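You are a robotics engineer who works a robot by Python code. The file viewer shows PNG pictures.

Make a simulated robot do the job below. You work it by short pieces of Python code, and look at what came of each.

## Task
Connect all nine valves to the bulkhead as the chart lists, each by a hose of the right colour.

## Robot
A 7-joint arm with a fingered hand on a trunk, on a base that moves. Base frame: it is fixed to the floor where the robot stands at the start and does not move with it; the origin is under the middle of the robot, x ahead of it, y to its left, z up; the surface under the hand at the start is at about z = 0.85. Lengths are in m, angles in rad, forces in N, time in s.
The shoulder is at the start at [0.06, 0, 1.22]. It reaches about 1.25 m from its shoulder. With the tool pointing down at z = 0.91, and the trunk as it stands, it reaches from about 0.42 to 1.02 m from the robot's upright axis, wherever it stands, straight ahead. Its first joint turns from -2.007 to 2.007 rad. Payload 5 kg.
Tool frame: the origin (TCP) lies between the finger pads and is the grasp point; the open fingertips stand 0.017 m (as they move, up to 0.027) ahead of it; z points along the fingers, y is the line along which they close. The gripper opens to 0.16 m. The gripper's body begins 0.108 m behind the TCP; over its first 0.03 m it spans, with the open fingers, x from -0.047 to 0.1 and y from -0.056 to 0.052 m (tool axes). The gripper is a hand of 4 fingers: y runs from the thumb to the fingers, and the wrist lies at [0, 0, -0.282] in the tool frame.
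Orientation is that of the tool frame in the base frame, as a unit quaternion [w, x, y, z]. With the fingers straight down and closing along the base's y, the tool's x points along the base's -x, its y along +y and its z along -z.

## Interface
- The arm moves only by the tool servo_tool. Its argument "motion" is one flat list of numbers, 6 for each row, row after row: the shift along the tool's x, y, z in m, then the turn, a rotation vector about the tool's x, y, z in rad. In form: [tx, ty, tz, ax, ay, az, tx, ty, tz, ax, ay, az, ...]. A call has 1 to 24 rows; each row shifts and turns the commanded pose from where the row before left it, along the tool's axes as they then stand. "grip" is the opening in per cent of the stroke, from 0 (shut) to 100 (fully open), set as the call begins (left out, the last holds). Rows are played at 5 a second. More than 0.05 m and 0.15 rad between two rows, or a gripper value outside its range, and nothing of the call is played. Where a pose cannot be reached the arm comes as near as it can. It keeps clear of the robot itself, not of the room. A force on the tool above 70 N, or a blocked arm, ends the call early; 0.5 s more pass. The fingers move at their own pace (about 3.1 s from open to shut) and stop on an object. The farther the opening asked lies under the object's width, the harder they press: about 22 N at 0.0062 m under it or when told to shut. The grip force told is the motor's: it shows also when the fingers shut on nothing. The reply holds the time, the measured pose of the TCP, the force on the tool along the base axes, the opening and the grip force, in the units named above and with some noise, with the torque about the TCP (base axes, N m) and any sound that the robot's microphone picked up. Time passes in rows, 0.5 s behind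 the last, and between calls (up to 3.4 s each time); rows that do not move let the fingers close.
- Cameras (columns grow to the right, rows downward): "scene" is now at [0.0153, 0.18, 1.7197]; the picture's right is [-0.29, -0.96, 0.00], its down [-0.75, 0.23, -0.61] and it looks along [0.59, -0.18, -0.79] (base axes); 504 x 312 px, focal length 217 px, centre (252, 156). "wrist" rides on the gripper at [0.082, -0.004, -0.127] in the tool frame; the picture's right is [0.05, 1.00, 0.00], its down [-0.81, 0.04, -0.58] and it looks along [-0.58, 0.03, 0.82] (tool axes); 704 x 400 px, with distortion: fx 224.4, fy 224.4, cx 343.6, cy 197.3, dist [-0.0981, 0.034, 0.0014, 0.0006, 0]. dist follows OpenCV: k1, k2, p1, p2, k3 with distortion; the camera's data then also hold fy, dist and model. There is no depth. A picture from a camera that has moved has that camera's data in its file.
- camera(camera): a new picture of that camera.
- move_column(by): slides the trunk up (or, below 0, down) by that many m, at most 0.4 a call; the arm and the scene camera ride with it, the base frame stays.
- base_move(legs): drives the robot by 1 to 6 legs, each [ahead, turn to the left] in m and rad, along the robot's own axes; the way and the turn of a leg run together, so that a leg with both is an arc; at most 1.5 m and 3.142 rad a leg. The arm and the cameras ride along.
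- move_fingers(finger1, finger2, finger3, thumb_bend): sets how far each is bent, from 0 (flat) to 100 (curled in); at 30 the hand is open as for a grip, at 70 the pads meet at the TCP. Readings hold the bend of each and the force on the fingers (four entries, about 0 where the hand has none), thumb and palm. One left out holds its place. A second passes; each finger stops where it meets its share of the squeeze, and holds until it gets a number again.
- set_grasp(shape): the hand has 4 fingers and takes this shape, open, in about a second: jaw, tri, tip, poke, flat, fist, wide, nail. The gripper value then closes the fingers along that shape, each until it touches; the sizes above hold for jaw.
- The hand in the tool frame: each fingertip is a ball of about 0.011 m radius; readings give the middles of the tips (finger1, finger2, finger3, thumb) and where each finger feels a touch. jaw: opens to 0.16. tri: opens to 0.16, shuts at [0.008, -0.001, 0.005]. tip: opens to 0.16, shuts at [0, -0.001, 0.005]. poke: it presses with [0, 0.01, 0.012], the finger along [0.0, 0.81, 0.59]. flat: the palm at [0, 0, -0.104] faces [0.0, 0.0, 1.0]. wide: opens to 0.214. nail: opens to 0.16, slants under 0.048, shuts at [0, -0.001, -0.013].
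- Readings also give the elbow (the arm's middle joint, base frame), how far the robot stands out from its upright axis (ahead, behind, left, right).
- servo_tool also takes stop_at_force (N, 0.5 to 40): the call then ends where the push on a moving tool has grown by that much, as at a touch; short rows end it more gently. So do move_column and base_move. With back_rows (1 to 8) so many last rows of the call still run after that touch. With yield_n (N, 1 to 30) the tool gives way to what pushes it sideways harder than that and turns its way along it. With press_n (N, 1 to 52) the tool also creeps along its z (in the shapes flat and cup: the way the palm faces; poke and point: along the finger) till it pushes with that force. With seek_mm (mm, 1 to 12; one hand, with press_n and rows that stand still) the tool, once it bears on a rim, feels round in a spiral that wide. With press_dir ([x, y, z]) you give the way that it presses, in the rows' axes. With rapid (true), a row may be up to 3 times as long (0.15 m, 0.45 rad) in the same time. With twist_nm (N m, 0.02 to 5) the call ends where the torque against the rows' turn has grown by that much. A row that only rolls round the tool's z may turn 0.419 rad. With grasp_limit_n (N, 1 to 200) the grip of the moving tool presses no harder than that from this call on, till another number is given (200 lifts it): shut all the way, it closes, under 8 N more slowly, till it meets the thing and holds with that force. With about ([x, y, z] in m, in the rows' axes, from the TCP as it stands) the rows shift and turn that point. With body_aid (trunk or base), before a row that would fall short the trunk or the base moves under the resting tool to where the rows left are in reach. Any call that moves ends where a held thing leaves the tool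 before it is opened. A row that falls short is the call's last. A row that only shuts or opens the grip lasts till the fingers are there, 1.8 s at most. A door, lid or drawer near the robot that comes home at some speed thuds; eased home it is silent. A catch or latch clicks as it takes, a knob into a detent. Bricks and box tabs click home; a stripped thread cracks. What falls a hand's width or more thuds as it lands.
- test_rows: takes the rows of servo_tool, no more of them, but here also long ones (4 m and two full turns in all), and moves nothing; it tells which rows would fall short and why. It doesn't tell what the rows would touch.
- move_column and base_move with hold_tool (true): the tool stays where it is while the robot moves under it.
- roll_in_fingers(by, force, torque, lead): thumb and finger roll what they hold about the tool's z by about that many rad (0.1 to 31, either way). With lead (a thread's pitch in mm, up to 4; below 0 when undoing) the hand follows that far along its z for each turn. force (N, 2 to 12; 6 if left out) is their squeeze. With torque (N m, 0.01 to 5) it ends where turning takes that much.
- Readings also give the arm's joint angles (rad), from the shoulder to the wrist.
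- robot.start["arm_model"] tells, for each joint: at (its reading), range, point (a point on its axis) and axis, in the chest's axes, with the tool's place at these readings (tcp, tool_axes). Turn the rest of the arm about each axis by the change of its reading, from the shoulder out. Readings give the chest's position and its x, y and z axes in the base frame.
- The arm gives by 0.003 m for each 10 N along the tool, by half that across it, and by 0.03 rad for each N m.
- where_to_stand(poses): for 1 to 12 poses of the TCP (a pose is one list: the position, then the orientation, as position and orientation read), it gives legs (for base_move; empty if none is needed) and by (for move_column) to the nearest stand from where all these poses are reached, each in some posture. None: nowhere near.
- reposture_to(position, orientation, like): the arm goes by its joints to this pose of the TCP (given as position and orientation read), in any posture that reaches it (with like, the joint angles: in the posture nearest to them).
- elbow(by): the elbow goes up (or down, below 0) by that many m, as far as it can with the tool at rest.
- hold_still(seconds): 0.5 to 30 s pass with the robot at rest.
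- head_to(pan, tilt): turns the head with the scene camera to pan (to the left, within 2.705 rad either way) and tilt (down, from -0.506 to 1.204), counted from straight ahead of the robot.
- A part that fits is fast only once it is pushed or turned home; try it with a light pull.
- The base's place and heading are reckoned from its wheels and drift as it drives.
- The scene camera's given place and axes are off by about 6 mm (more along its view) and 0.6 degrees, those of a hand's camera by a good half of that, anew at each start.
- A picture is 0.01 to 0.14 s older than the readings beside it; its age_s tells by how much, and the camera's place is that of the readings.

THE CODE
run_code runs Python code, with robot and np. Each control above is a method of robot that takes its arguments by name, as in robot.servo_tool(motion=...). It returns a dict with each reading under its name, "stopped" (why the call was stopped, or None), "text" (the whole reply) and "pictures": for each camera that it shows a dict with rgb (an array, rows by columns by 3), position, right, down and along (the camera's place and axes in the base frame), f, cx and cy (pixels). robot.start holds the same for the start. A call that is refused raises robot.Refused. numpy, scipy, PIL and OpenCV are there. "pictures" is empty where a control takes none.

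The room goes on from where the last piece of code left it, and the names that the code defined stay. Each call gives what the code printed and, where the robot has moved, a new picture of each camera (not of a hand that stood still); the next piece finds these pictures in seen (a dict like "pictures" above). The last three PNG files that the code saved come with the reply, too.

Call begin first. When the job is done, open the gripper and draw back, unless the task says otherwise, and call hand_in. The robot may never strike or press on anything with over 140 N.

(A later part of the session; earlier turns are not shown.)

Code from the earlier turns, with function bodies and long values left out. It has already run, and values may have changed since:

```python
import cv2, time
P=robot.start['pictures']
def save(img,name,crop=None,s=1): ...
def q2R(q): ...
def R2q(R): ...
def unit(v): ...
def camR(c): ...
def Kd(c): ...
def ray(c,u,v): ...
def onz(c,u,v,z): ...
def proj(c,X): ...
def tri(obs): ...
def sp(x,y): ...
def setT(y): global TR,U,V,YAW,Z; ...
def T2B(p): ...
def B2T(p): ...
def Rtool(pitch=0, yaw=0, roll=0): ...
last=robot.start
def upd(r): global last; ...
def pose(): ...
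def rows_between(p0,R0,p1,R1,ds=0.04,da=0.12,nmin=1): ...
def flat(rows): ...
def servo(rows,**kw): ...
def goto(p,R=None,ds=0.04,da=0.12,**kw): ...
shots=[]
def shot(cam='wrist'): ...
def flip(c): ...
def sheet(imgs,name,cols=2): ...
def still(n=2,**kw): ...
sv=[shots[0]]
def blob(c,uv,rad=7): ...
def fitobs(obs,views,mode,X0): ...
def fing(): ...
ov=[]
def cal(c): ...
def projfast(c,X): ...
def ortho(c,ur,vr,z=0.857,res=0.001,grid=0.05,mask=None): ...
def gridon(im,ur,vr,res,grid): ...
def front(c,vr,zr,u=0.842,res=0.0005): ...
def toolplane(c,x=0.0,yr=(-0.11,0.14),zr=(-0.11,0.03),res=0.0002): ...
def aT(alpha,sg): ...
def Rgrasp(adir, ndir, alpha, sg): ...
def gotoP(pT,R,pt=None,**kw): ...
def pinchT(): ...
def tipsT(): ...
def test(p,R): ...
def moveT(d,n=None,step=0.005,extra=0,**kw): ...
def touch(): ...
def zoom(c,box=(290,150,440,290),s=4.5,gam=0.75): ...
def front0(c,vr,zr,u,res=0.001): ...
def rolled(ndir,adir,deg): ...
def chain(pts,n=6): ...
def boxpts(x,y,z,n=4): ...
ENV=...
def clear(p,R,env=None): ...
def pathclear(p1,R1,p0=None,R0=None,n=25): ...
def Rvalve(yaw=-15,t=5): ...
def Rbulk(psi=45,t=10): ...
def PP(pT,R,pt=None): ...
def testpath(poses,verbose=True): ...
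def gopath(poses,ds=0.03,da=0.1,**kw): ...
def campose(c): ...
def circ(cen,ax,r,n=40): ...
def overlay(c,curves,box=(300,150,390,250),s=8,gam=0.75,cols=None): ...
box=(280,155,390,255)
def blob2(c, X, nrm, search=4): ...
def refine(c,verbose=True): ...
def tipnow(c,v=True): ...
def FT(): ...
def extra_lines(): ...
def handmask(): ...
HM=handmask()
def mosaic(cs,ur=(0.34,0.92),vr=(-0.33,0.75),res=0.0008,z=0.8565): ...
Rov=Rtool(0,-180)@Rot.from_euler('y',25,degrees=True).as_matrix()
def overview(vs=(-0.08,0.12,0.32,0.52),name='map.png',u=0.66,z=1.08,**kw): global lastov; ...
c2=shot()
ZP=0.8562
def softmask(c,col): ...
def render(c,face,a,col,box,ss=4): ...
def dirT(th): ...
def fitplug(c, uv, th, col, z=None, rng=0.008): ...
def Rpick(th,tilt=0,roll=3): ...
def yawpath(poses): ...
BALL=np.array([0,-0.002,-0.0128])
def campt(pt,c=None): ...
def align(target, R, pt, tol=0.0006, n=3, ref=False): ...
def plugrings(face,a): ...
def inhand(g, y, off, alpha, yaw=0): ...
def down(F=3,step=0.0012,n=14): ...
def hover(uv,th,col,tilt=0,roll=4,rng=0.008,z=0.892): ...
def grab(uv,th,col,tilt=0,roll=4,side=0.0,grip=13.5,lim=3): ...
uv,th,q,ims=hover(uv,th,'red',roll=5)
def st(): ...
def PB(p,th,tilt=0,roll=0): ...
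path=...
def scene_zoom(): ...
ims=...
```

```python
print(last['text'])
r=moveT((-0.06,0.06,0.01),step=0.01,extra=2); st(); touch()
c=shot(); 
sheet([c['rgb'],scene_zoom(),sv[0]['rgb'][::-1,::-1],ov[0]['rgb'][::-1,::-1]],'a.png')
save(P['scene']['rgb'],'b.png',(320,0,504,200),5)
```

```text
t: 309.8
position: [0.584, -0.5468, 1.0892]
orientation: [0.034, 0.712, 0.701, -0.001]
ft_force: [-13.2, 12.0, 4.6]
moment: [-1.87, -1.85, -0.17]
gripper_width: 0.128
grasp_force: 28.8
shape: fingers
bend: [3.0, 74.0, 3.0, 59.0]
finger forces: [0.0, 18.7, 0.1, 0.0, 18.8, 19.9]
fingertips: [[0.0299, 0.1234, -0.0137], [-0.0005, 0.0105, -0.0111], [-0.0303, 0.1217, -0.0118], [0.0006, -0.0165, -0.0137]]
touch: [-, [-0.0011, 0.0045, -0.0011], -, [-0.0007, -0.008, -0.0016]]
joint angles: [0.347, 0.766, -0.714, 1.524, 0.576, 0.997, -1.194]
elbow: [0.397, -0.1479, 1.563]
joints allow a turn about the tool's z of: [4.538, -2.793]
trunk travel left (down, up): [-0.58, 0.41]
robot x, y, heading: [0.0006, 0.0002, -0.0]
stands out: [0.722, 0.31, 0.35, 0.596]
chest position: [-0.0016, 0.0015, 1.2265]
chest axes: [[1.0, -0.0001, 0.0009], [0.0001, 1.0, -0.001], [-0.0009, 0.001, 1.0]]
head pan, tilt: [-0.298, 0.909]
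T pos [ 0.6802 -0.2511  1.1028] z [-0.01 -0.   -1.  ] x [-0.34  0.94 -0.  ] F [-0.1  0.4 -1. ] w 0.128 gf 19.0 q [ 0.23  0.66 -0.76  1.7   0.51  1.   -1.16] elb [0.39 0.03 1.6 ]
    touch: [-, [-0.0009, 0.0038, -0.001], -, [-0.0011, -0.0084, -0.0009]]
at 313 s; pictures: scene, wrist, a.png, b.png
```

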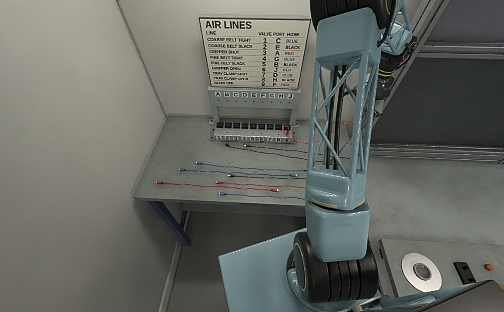

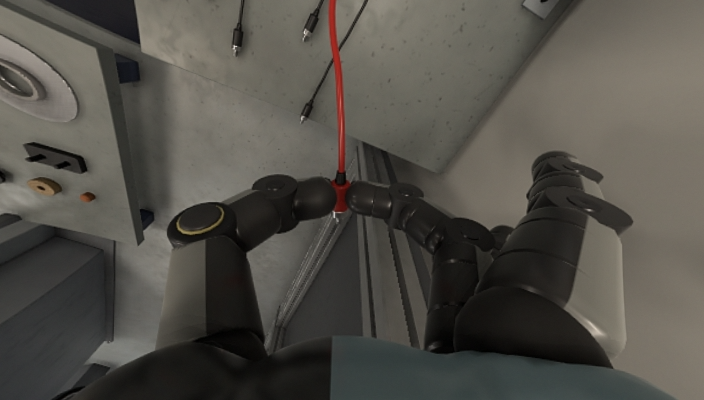

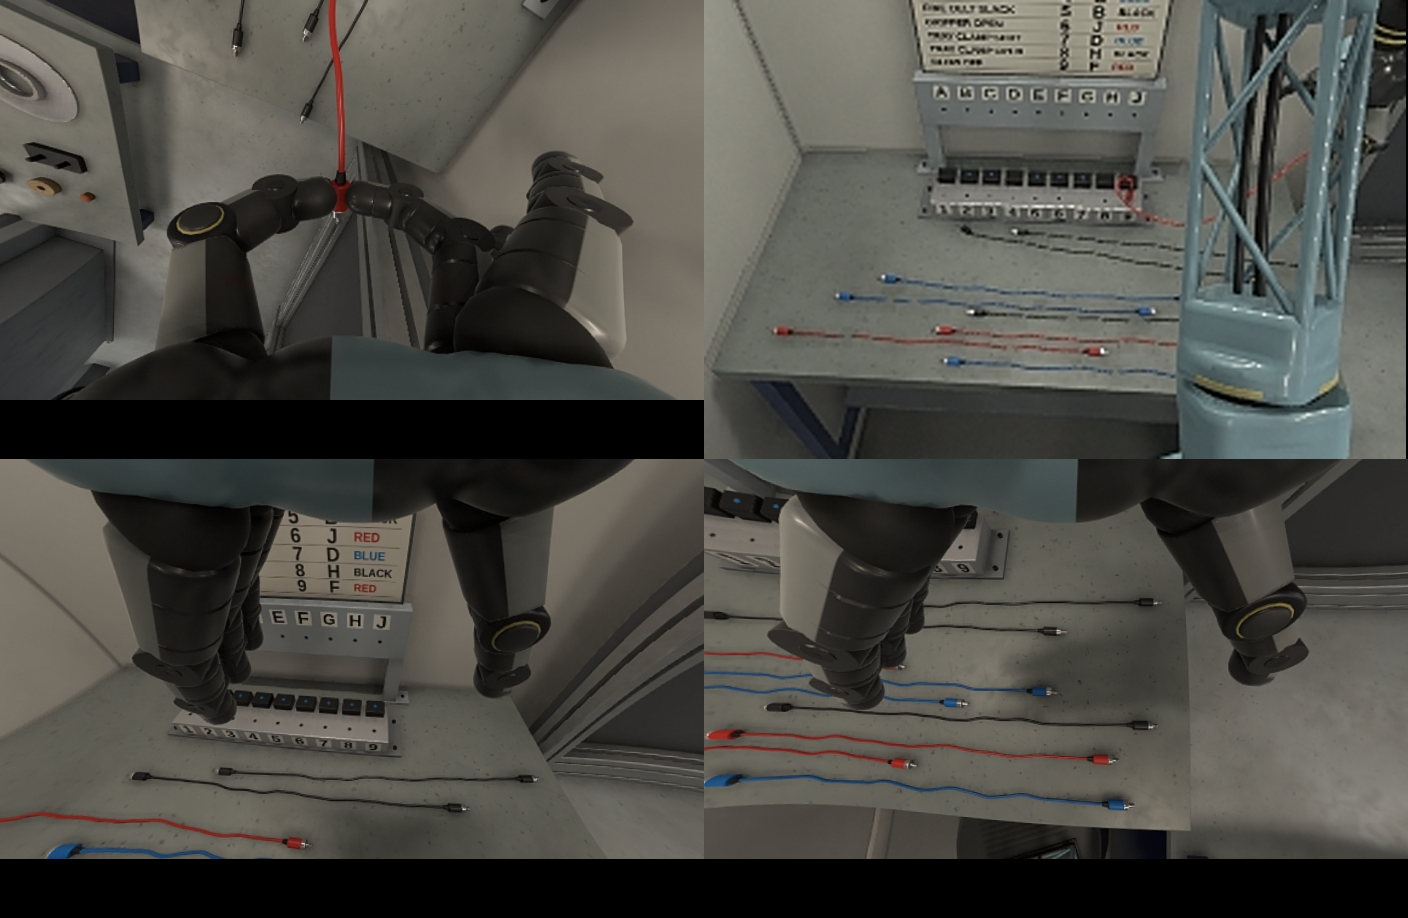

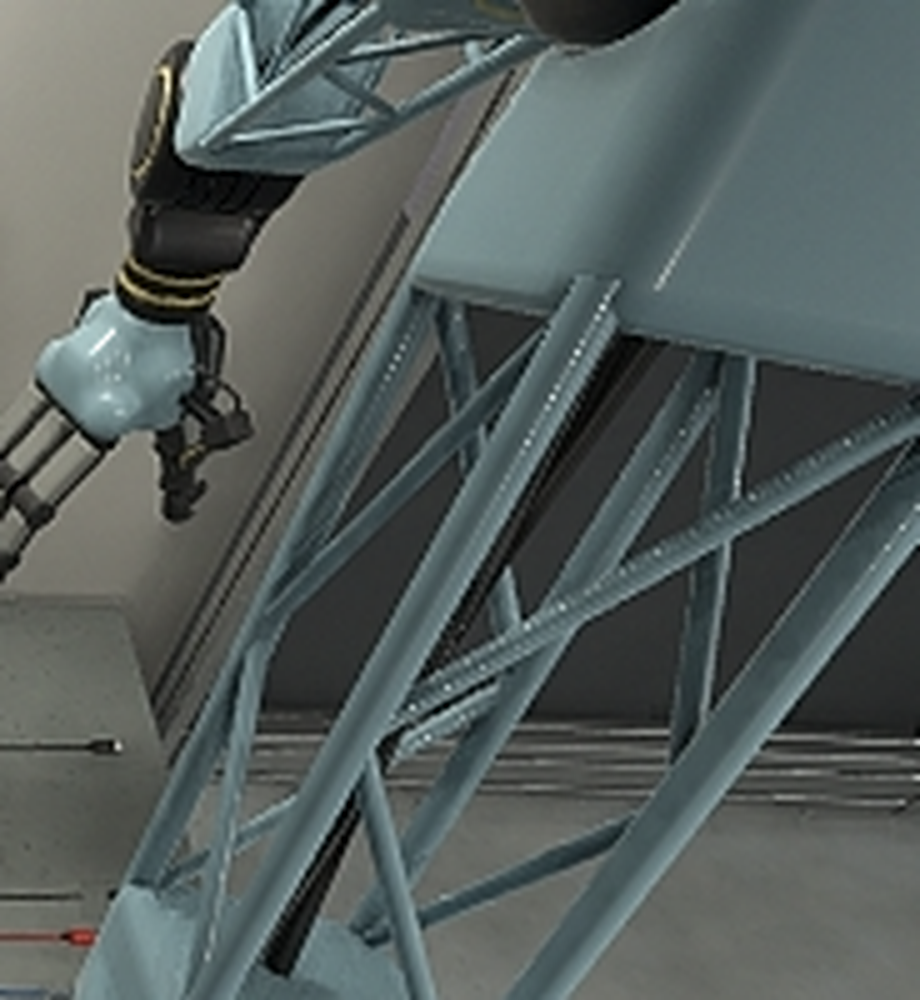

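```python
cA=[c for c in shots if c['rgb'].shape[1]==704][-2]; cB=[c for c in shots if c['rgb'].shape[1]==704][-1]
def isect(cA,pA,cB,pB):
    a=B2T(cal(cA)['position'])[:2];b=B2T(cal(cB)['position'])[:2]
    ra=B2T(ray(cal(cA),*pA))[:2];rb=B2T(ray(cal(cB),*pB))[:2]
    t=np.linalg.solve(np.array([ra,-rb]).T,b-a); return a+t[0]*ra
print(B2T(cA['position']),B2T(cB['position']))
for pa,pb in [((333,320),(362,320)),((351,320),(377,320)),((410,320),(420,320))]:
    print(isect(cA,pa,cB,pb))
def bright(im,g=0.6): return np.clip(255*(im/255.)**g,0,255).astype(np.uint8)
sheet([bright(cA['rgb']),bright(cB['rgb']),ortho(c2,(0.6,1.2),(-0.9,-0.1),z=0.0,res=0.0012,grid=0.1),ortho(cB,(0.6,1.2),(-0.9,-0.1),z=0.0,res=0.0012,grid=0.1)],'a.png')
```

```text
[ 0.6986 -0.2326  1.213 ] [ 0.6493 -0.176   1.2304]
[ 0.7595 -0.3878]
[ 0.7589 -0.3563]
[ 0.6962 -0.227 ]
at 313 s; pictures: a.png
```

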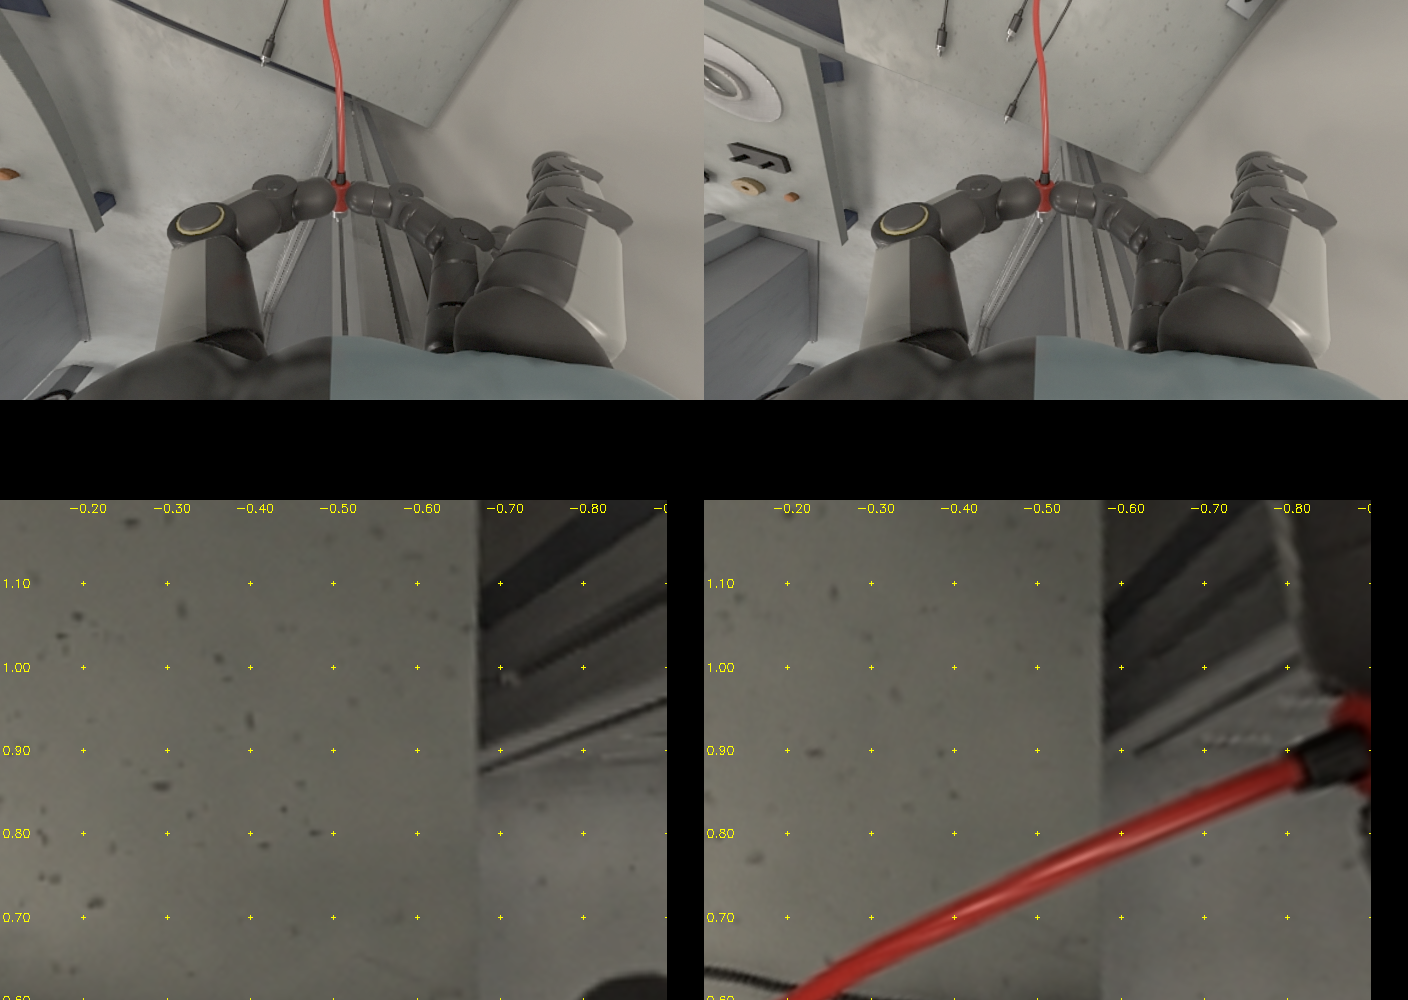

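```python
ENV['fence']=((.75,1.0),(-2,-.345),(0,3))
path=[PB((0.74,-0.235,1.06),310),PB((0.81,-0.22,0.98),345)]
ok,cl=testpath(path)
t0=time.time()
if ok and cl[0]>0.015:
    gopath(path,ds=0.02,da=0.1,stop_at_force=6); st(); print(time.time()-t0,last['t'])
    sheet([shot()['rgb'],scene_zoom()],'a.png')
```

```text
every row is in reach [(0.0394, 'f3', 'back', np.float64(1.0)), (0.0242, 'f3', 'back', np.float64(0.92))]
T pos [ 0.8115 -0.2176  0.9668] z [ 0.  0. -1.] x [-0.97  0.26  0.  ] F [ 0.1 -1.2 -0.7] w 0.128 gf 18.7 q [ 0.4   0.92 -0.43  1.39  0.43  0.92 -1.89] elb [ 0.48 -0.02  1.5 ]
21.20217537879944 320.9
at 321 s; pictures: scene, wrist, a.png
```

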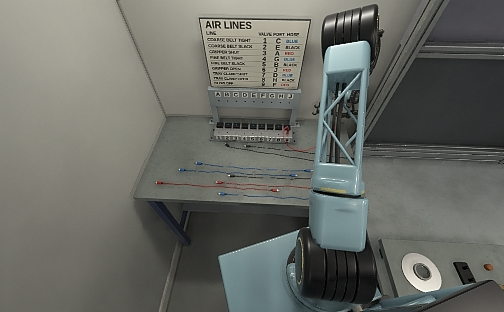

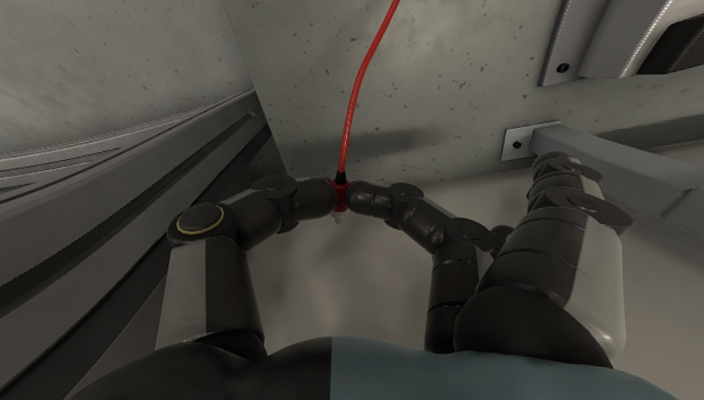

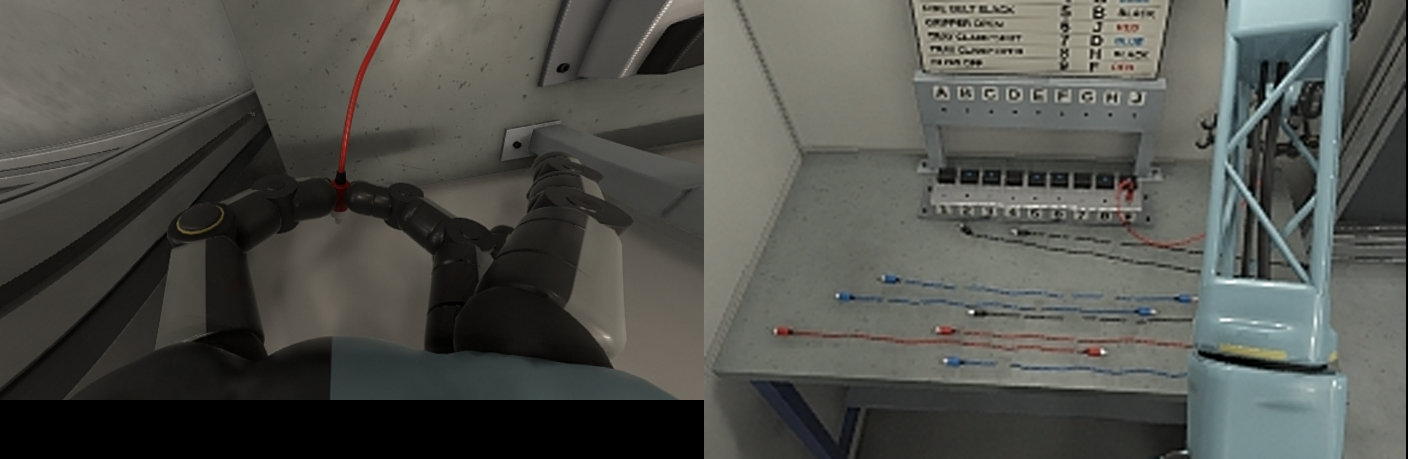

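```python
path=[PB((0.832,-0.23,0.92),5,0,4),PB((0.832,-0.23,0.873),10,0,4)]
ok,cl=testpath(path)
gopath(path,ds=0.015,da=0.1,stop_at_force=6); st()
print(down(F=2.5)); ims=[shot()['rgb'],scene_zoom()]
still(6,grip=15); still(5); ims+=[shot()['rgb'],scene_zoom()]
sheet(ims,'a.png')
```

```text
every row is in reach [(0.0115, 'wrist', 'back', np.float64(1.0)), (0.0101, 'wrist', 'back', np.float64(0.96))]
T pos [ 0.8321 -0.2278  0.8605] z [-0.01  0.07 -1.  ] x [-0.98 -0.17  0.  ] F [ 0.1 -0.6  0.6] w 0.128 gf 18.6 q [ 0.54  1.09 -0.26  1.25  0.38  0.89 -2.31] elb [ 0.51 -0.07  1.42]
[-0.  -0.   3.1]
at 335 s; pictures: scene, wrist, a.png
```

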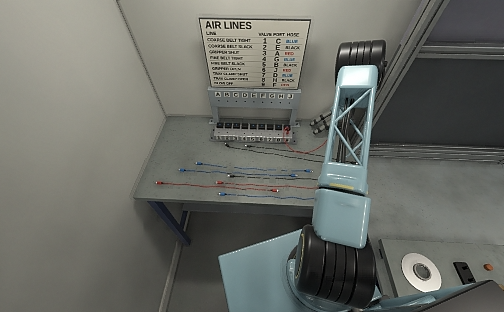

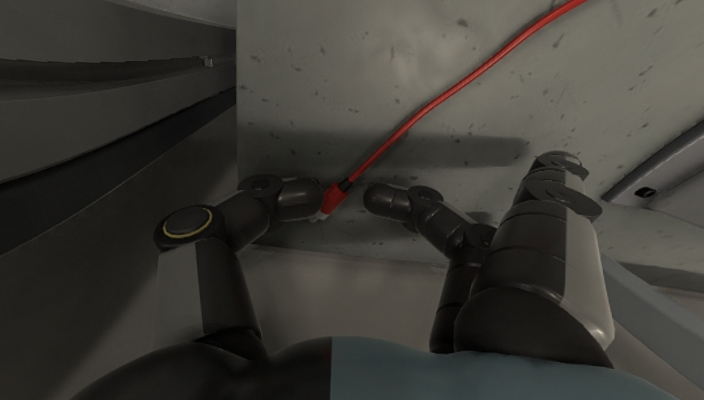

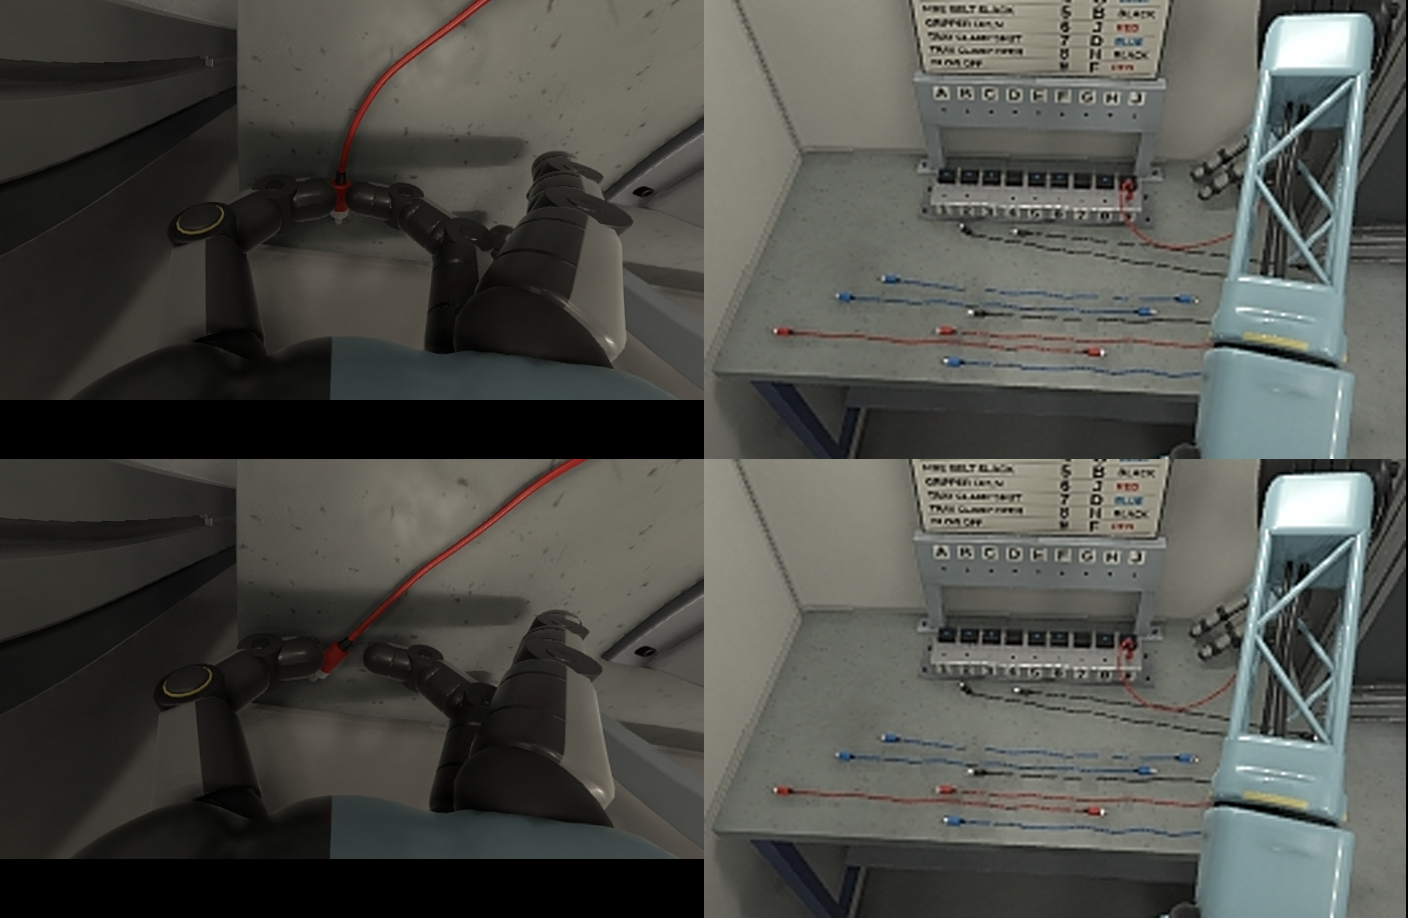

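```python
moveT((-0.005,0,0.03),step=0.005); ims=[shot()['rgb']]
path=[PB((0.76,-0.2,0.98),0),PB((0.66,-0.15,1.06),270),PP((0.66,-0.1,1.08),Rov)]
ok,cl=testpath(path)
if ok and cl[0]>0.01:
    gopath(path,ds=0.04,da=0.14); st()
    overview(vs=(-0.15,0.05,0.28,0.5)); ims.append(lastov[0]['rgb']); sheet(ims,'a.png')
```

```text
every row is in reach [(0.0141, 'wrist', 'back', np.float64(0.0)), (0.065, 'th', 'fence', np.float64(0.0)), (0.1016, 'f3', 'fence', np.float64(0.54))]
T pos [ 0.6601 -0.1027  1.0749] z [ 0.43 -0.   -0.9 ] x [0.9  0.   0.43] F [ 0.6 -0.1 -0.1] w 0.0243 gf 0.0 q [-0.21  0.51 -0.97  2.21  1.32  0.54  0.17] elb [0.3  0.13 1.65]
gopath err [-0.0045  0.0014  0.0022] 0.006948801346374697
at 355 s; pictures: scene, wrist, map.png, a.png
```

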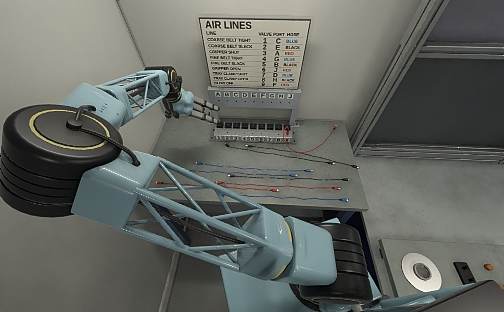

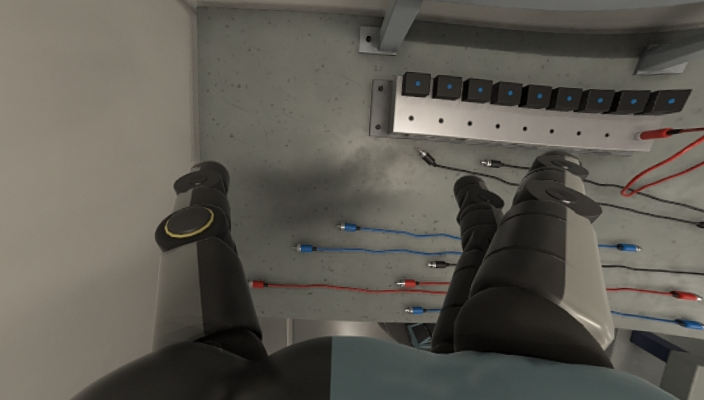

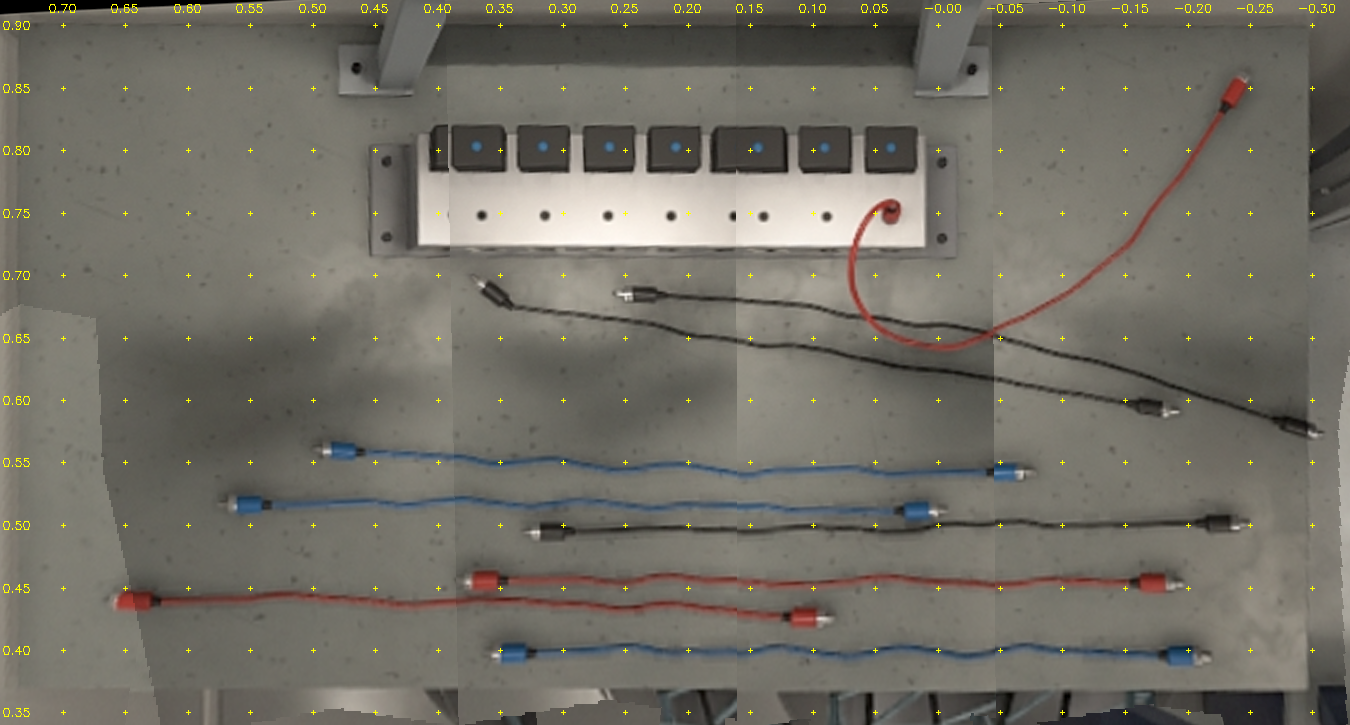

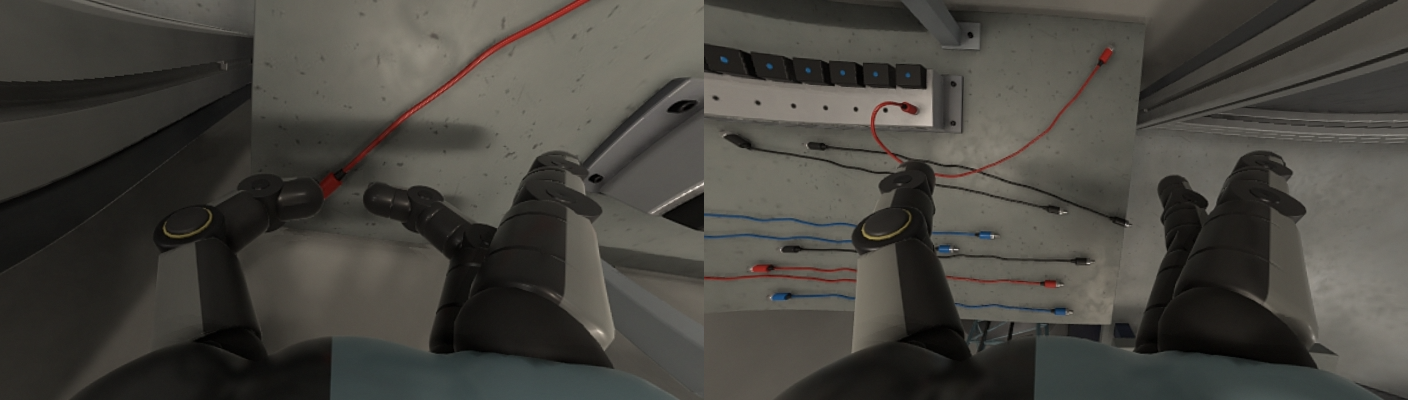

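```python
def topfit(uv,th,col,cs=None):
    cs=cs or lastov
    X=T2B([uv[0],uv[1],ZP]); best=None
    for c in cs:
        cc=cal(c); p=projfast(cc,X)
        if 20<p[0]<684 and 20<p[1]<380 and HM[int(p[1])-12:int(p[1])+12,int(p[0])-12:int(p[0])+12].all():
            d=np.linalg.norm(X-cc['position'])
            if best is None or d<best[0]: best=(d,c)
    r=fitplug(best[1],uv,th,col,rng=0.006); print('topfit',r[0],round(r[1],1),round(r[2],2)); return r
uv,th,q,im=topfit((0.594,-0.168),258,'black')
path=[PB((0.60,0.1,1.05),220),PB((uv[0],uv[1],0.95),th,0,5)]
ok,cl=testpath(path)
if ok and cl[0]>0.01:
    gopath(path,ds=0.045,da=0.14,grip=15); st()
    uv,th,q,ims=hover(uv,th,'black',roll=5); sheet(ims,'a.png')
```

```text
topfit [ 0.5954 -0.1668] 261.5 0.7
every row is in reach [(0.1284, 'f1', 'plate', np.float64(1.0)), (0.0874, 'th', 'table', np.float64(1.0))]
gopath err [ 0.0005  0.0018 -0.0043] 0.007478989406927553
T pos [ 0.599  -0.1655  0.9331] z [ 0.08 -0.01 -1.  ] x [0.15 0.99 0.  ] F [ 0.2  1.2 -0.3] w 0.0237 gf 0.1 q [ 0.22  0.69 -0.59  2.11  0.86  0.51 -0.95] elb [0.4  0.04 1.59]
fit [ 0.5954 -0.1673] 261.2 0.65
at 360 s; pictures: scene, wrist, a.png
```

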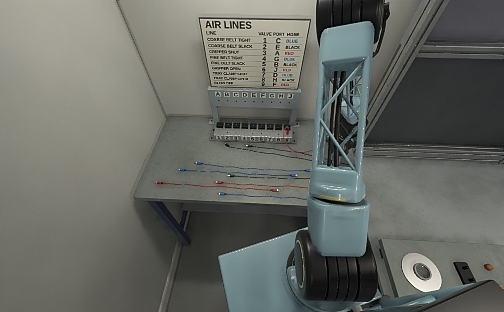

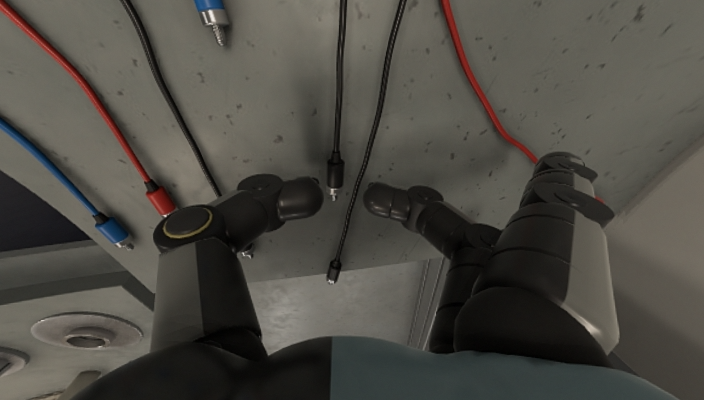

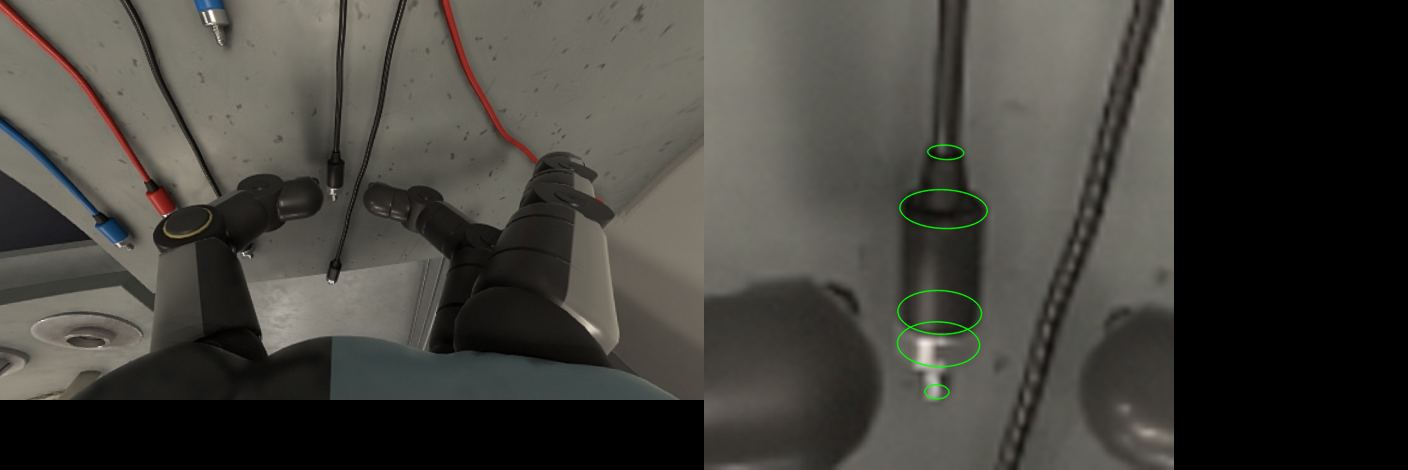

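```python
ok,ims=grab(uv,th,'black',roll=5,side=-0.001); sheet(ims,'b.png',4); st()
```

```text
down [ 0.5926 -0.1677  0.8631] [ 0.1 -0.1  2.5]
    touch: [-, -, -, [0.0001, -0.0244, -0.0015]]
shut 0.0077 [0.0, 2.1, 0.0, 0.0, 1.8, 0.1] [0.5 0.3 2.1]
    touch: [-, [-0.0002, 0.0047, -0.0072], -, [-0.0002, -0.0067, -0.0078]]
squeeze [0.0, 18.6, 0.0, 0.0, 18.9, 0.0]
fingers w 0.1228 bend [8.0, 74.0, 7.0, 60.0] tips [[0.0302, 0.118, -0.0106], [-0.0002, 0.0113, -0.0108], [-0.03, 0.1193, -0.0108], [0.0004, -0.0155, -0.0126]] ff [0.0, 18.7, 0.0, 0.1, 19.0, 0.0] gf 19.3
    touch: [-, [-0.0006, 0.0035, -0.0024], -, [0.0003, -0.0082, -0.0018]]
T pos [ 0.5959 -0.167   0.8658] z [ 0.08 -0.01 -1.  ] x [ 0.15  0.99 -0.  ] F [0.6 1.  0.6] w 0.1228 gf 19.3 q [ 0.33  0.78 -0.44  2.1   0.98  0.39 -1.06] elb [0.44 0.01 1.55]
at 375 s; pictures: scene, wrist, b.png
```

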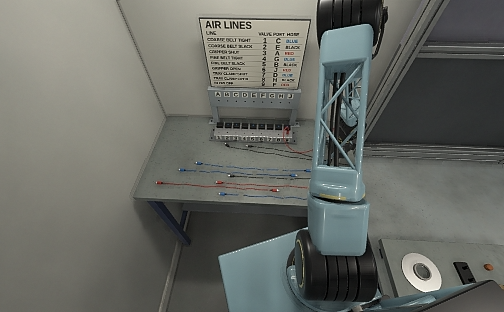

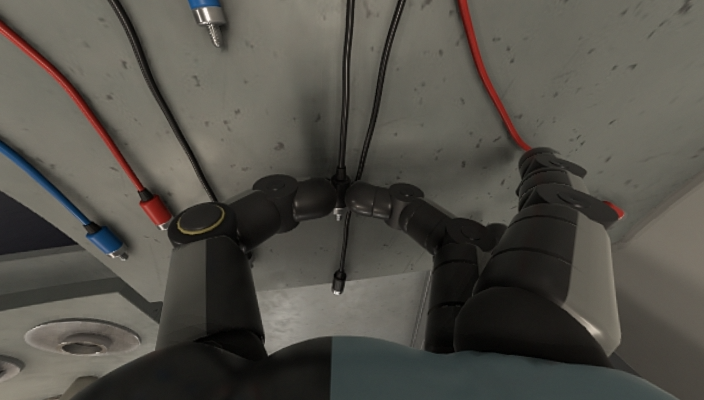

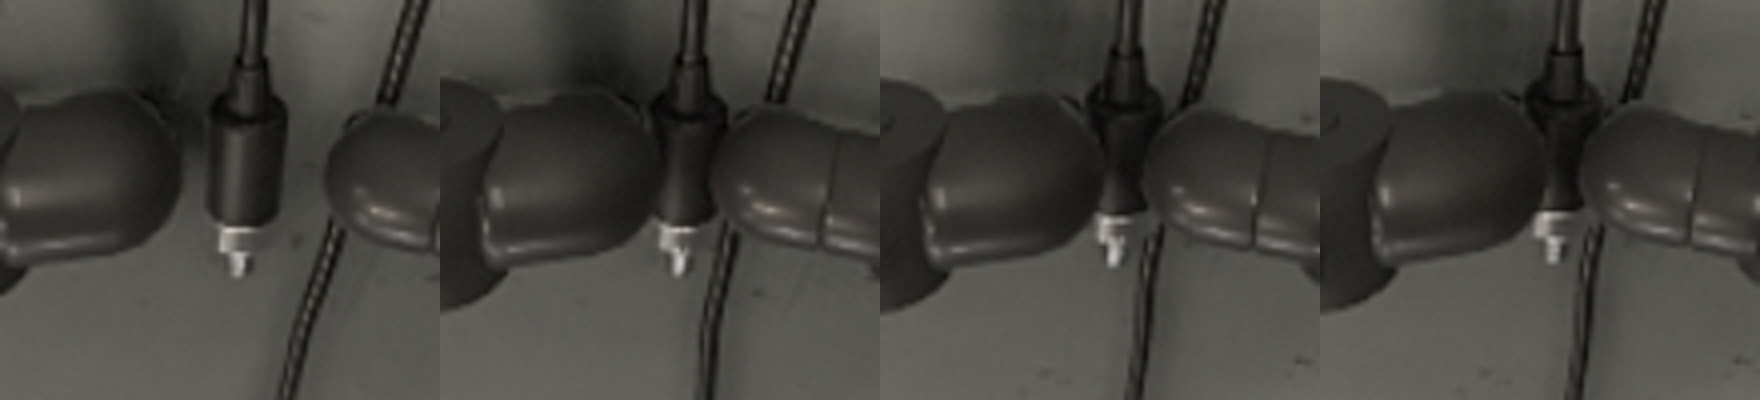

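```python
path=[PB((0.58,-0.15,1.0),261),PB((0.57,-0.07,1.18),261),PB((0.57,0.05,1.32),261),PB((0.60,0.10,1.42),261)]
ok,cl=testpath(path)
def scene_zoom(box=(110,20,390,230),s=2.5): 
    c=shot('scene'); return cv2.resize(c['rgb'][box[1]:box[3],box[0]:box[2]],None,fx=s,fy=s,interpolation=cv2.INTER_CUBIC)
if ok:
    ims=[]
    gopath(path[:2],ds=0.025); st(); ims+=[shot()['rgb'],scene_zoom()]
    gopath(path[2:],ds=0.02); st(); still(5); ims+=[shot()['rgb'],scene_zoom()]
    sheet(ims,'a.png')
```

```text
every row is in reach [(0.0158, 'th', 'table', np.float64(0.0)), (0.1387, 'f2', 'table', np.float64(0.0)), (0.1509, 'f1', 'chart', np.float64(0.58)), (0.1209, 'f1', 'chart', np.float64(1.0))]
T pos [ 0.5708 -0.0702  1.1672] z [ 0.01 -0.   -1.  ] x [ 0.15  0.99 -0.  ] F [ 0.4  0.1 -0.8] w 0.1257 gf 18.6 q [-0.35  0.33 -1.03  2.07  0.35  0.93 -0.36] elb [0.22 0.11 1.69]
T pos [0.6049 0.0999 1.4054] z [-0.  0. -1.] x [0.16 0.99 0.  ] F [0.2 0.2 0.6] w 0.1257 gf 18.8 q [-0.72  0.18 -1.08  1.63  0.16  1.43  0.14] elb [0.14 0.1  1.71]
at 386 s; pictures: scene, wrist, a.png
```

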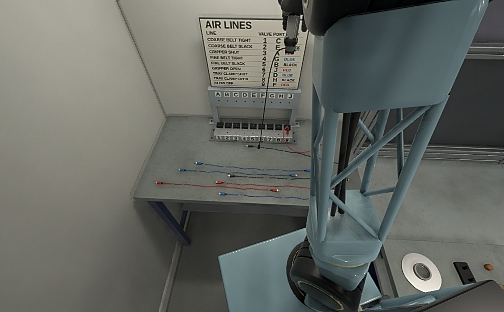

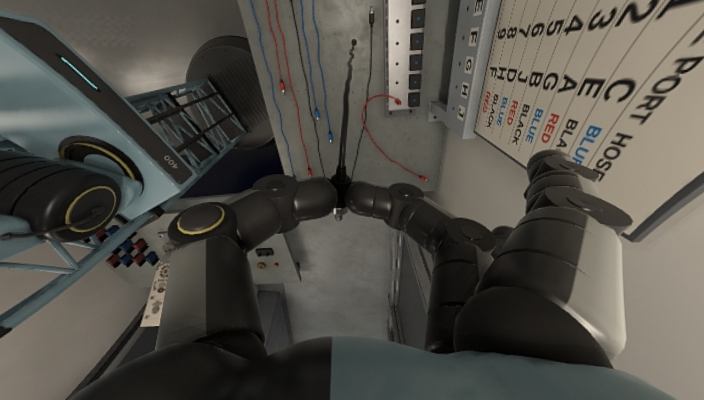

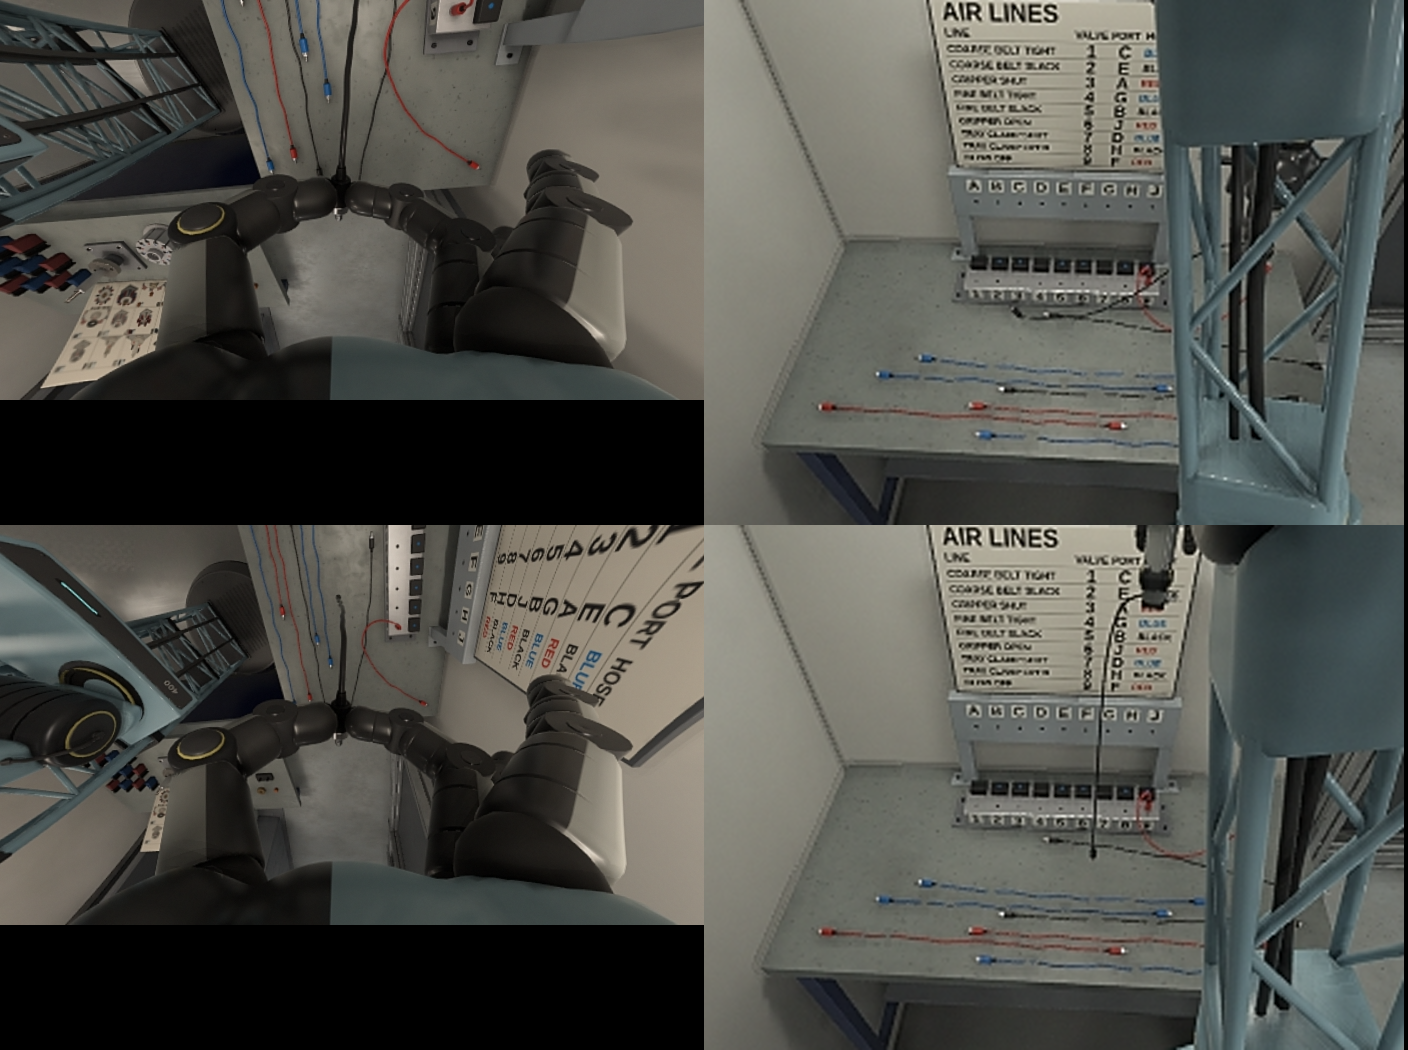

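```python
path=[PB((0.655,0.55,1.43),261),PB((0.65,0.53,1.32),261),PB((0.635,0.44,1.17),261),PB((0.61,0.31,1.02),261),PB((0.58,0.19,0.92),261,0,3),PB((0.574,0.14,0.875),262,0,5)]
ok,cl=testpath(path)
if ok:
    ims=[]
    gopath(path[:1],ds=0.02); upd(robot.hold_still(seconds=2)); st(); ims+=[shot()['rgb']]
    gopath(path[1:4],ds=0.02); st(); ims+=[shot()['rgb']]
    gopath(path[4:],ds=0.015); st(); ims+=[shot()['rgb'],scene_zoom()]
    sheet(ims,'a.png')
```

```text
every row is in reach [(0.0805, 'f1', 'chart', np.float64(0.75)), (0.0819, 'cam', 'left', np.float64(0.0)), (0.0873, 'f3', 'chart', np.float64(0.38)), (0.0808, 'f1', 'plate', np.float64(0.46)), (0.0241, 'f1', 'manif', np.float64(1.0)), (0.0032, 'f1', 'manif', np.float64(0.75))]
T pos [0.6566 0.5503 1.4175] z [-0.  0. -1.] x [0.15 0.99 0.  ] F [ 0.6  1.  -1.2] w 0.1257 gf 18.6 q [-0.66  0.78 -0.83  0.71  0.56  1.8   0.65] elb [0.28 0.32 1.56]
T pos [0.6107 0.3099 1.009 ] z [-0. -0. -1.] x [ 0.15  0.99 -0.  ] F [ 0.  -0.3 -0.2] w 0.1256 gf 19.0 q [-0.7   0.71 -0.76  1.9   0.67  0.81  0.08] elb [0.25 0.31 1.58]
T pos [0.5768 0.1387 0.8631] z [ 0.09 -0.02 -1.  ] x [ 0.14  0.99 -0.01] F [-0.6 -1.  -0.6] w 0.125 gf 19.5 q [-0.24  0.75 -0.41  2.19  0.97  0.28 -0.5 ] elb [0.37 0.21 1.56]
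at 409 s; pictures: scene, wrist, a.png
```

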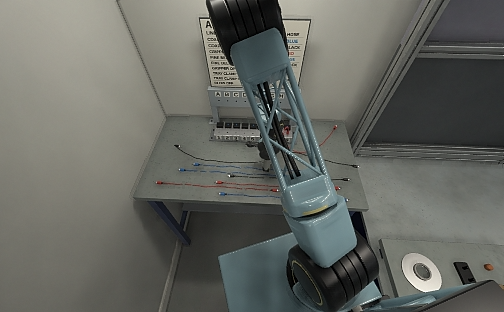

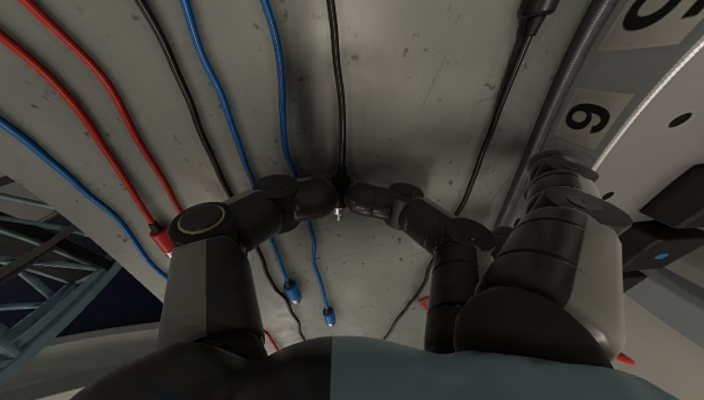

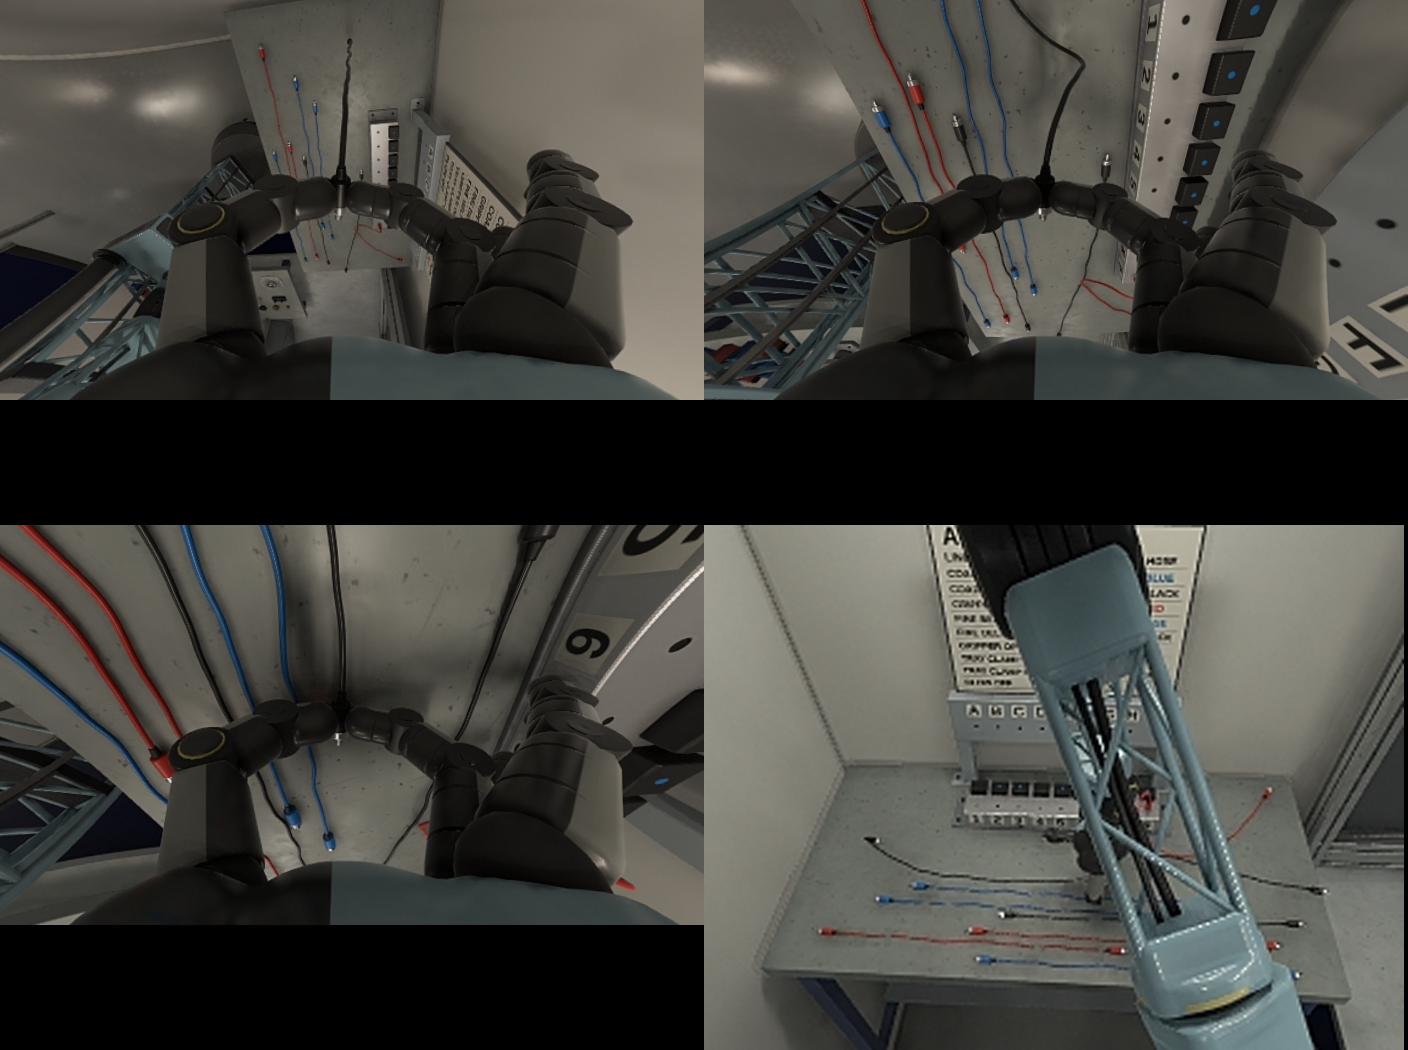

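```python
def release():
    print(down(F=2.5)); still(6,grip=15); moveT((0,0,0.03),step=0.008)
release()
uv,th,q,im=topfit((0.577,-0.283),248,'black')
path=[PB((0.55,0.12,0.98),262,0,5),PB((0.54,-0.05,1.0),255,0,5),PB((uv[0],uv[1],0.94),th,0,5)]
ok,cl=testpath(path)
if ok and cl[0]>0.005:
    gopath(path,ds=0.045,da=0.14); st()
    uv,th,q,ims=hover(uv,th,'black',roll=5); sheet(ims+[im],'a.png')
```

```text
[0.1 0.4 2.6]
topfit [ 0.5812 -0.2822] 252.6 0.82
every row is in reach [(0.0089, 'f1', 'manif', np.float64(0.0)), (0.0949, 'f1', 'manif', np.float64(0.0)), (0.0482, 'f3', 'fence', np.float64(1.0))]
gopath err [0.0017 0.0037 0.0027] 0.006589123624003654
T pos [ 0.5859 -0.2794  0.9301] z [ 0.08 -0.02 -1.  ] x [0.29 0.96 0.  ] F [0.4 0.1 0. ] w 0.024 gf 0.2 q [ 0.4   0.74 -0.6   2.02  0.86  0.56 -0.96] elb [ 0.41 -0.02  1.57]
fit [ 0.5811 -0.2848] 257.7 0.81
at 425 s; pictures: scene, wrist, a.png
```

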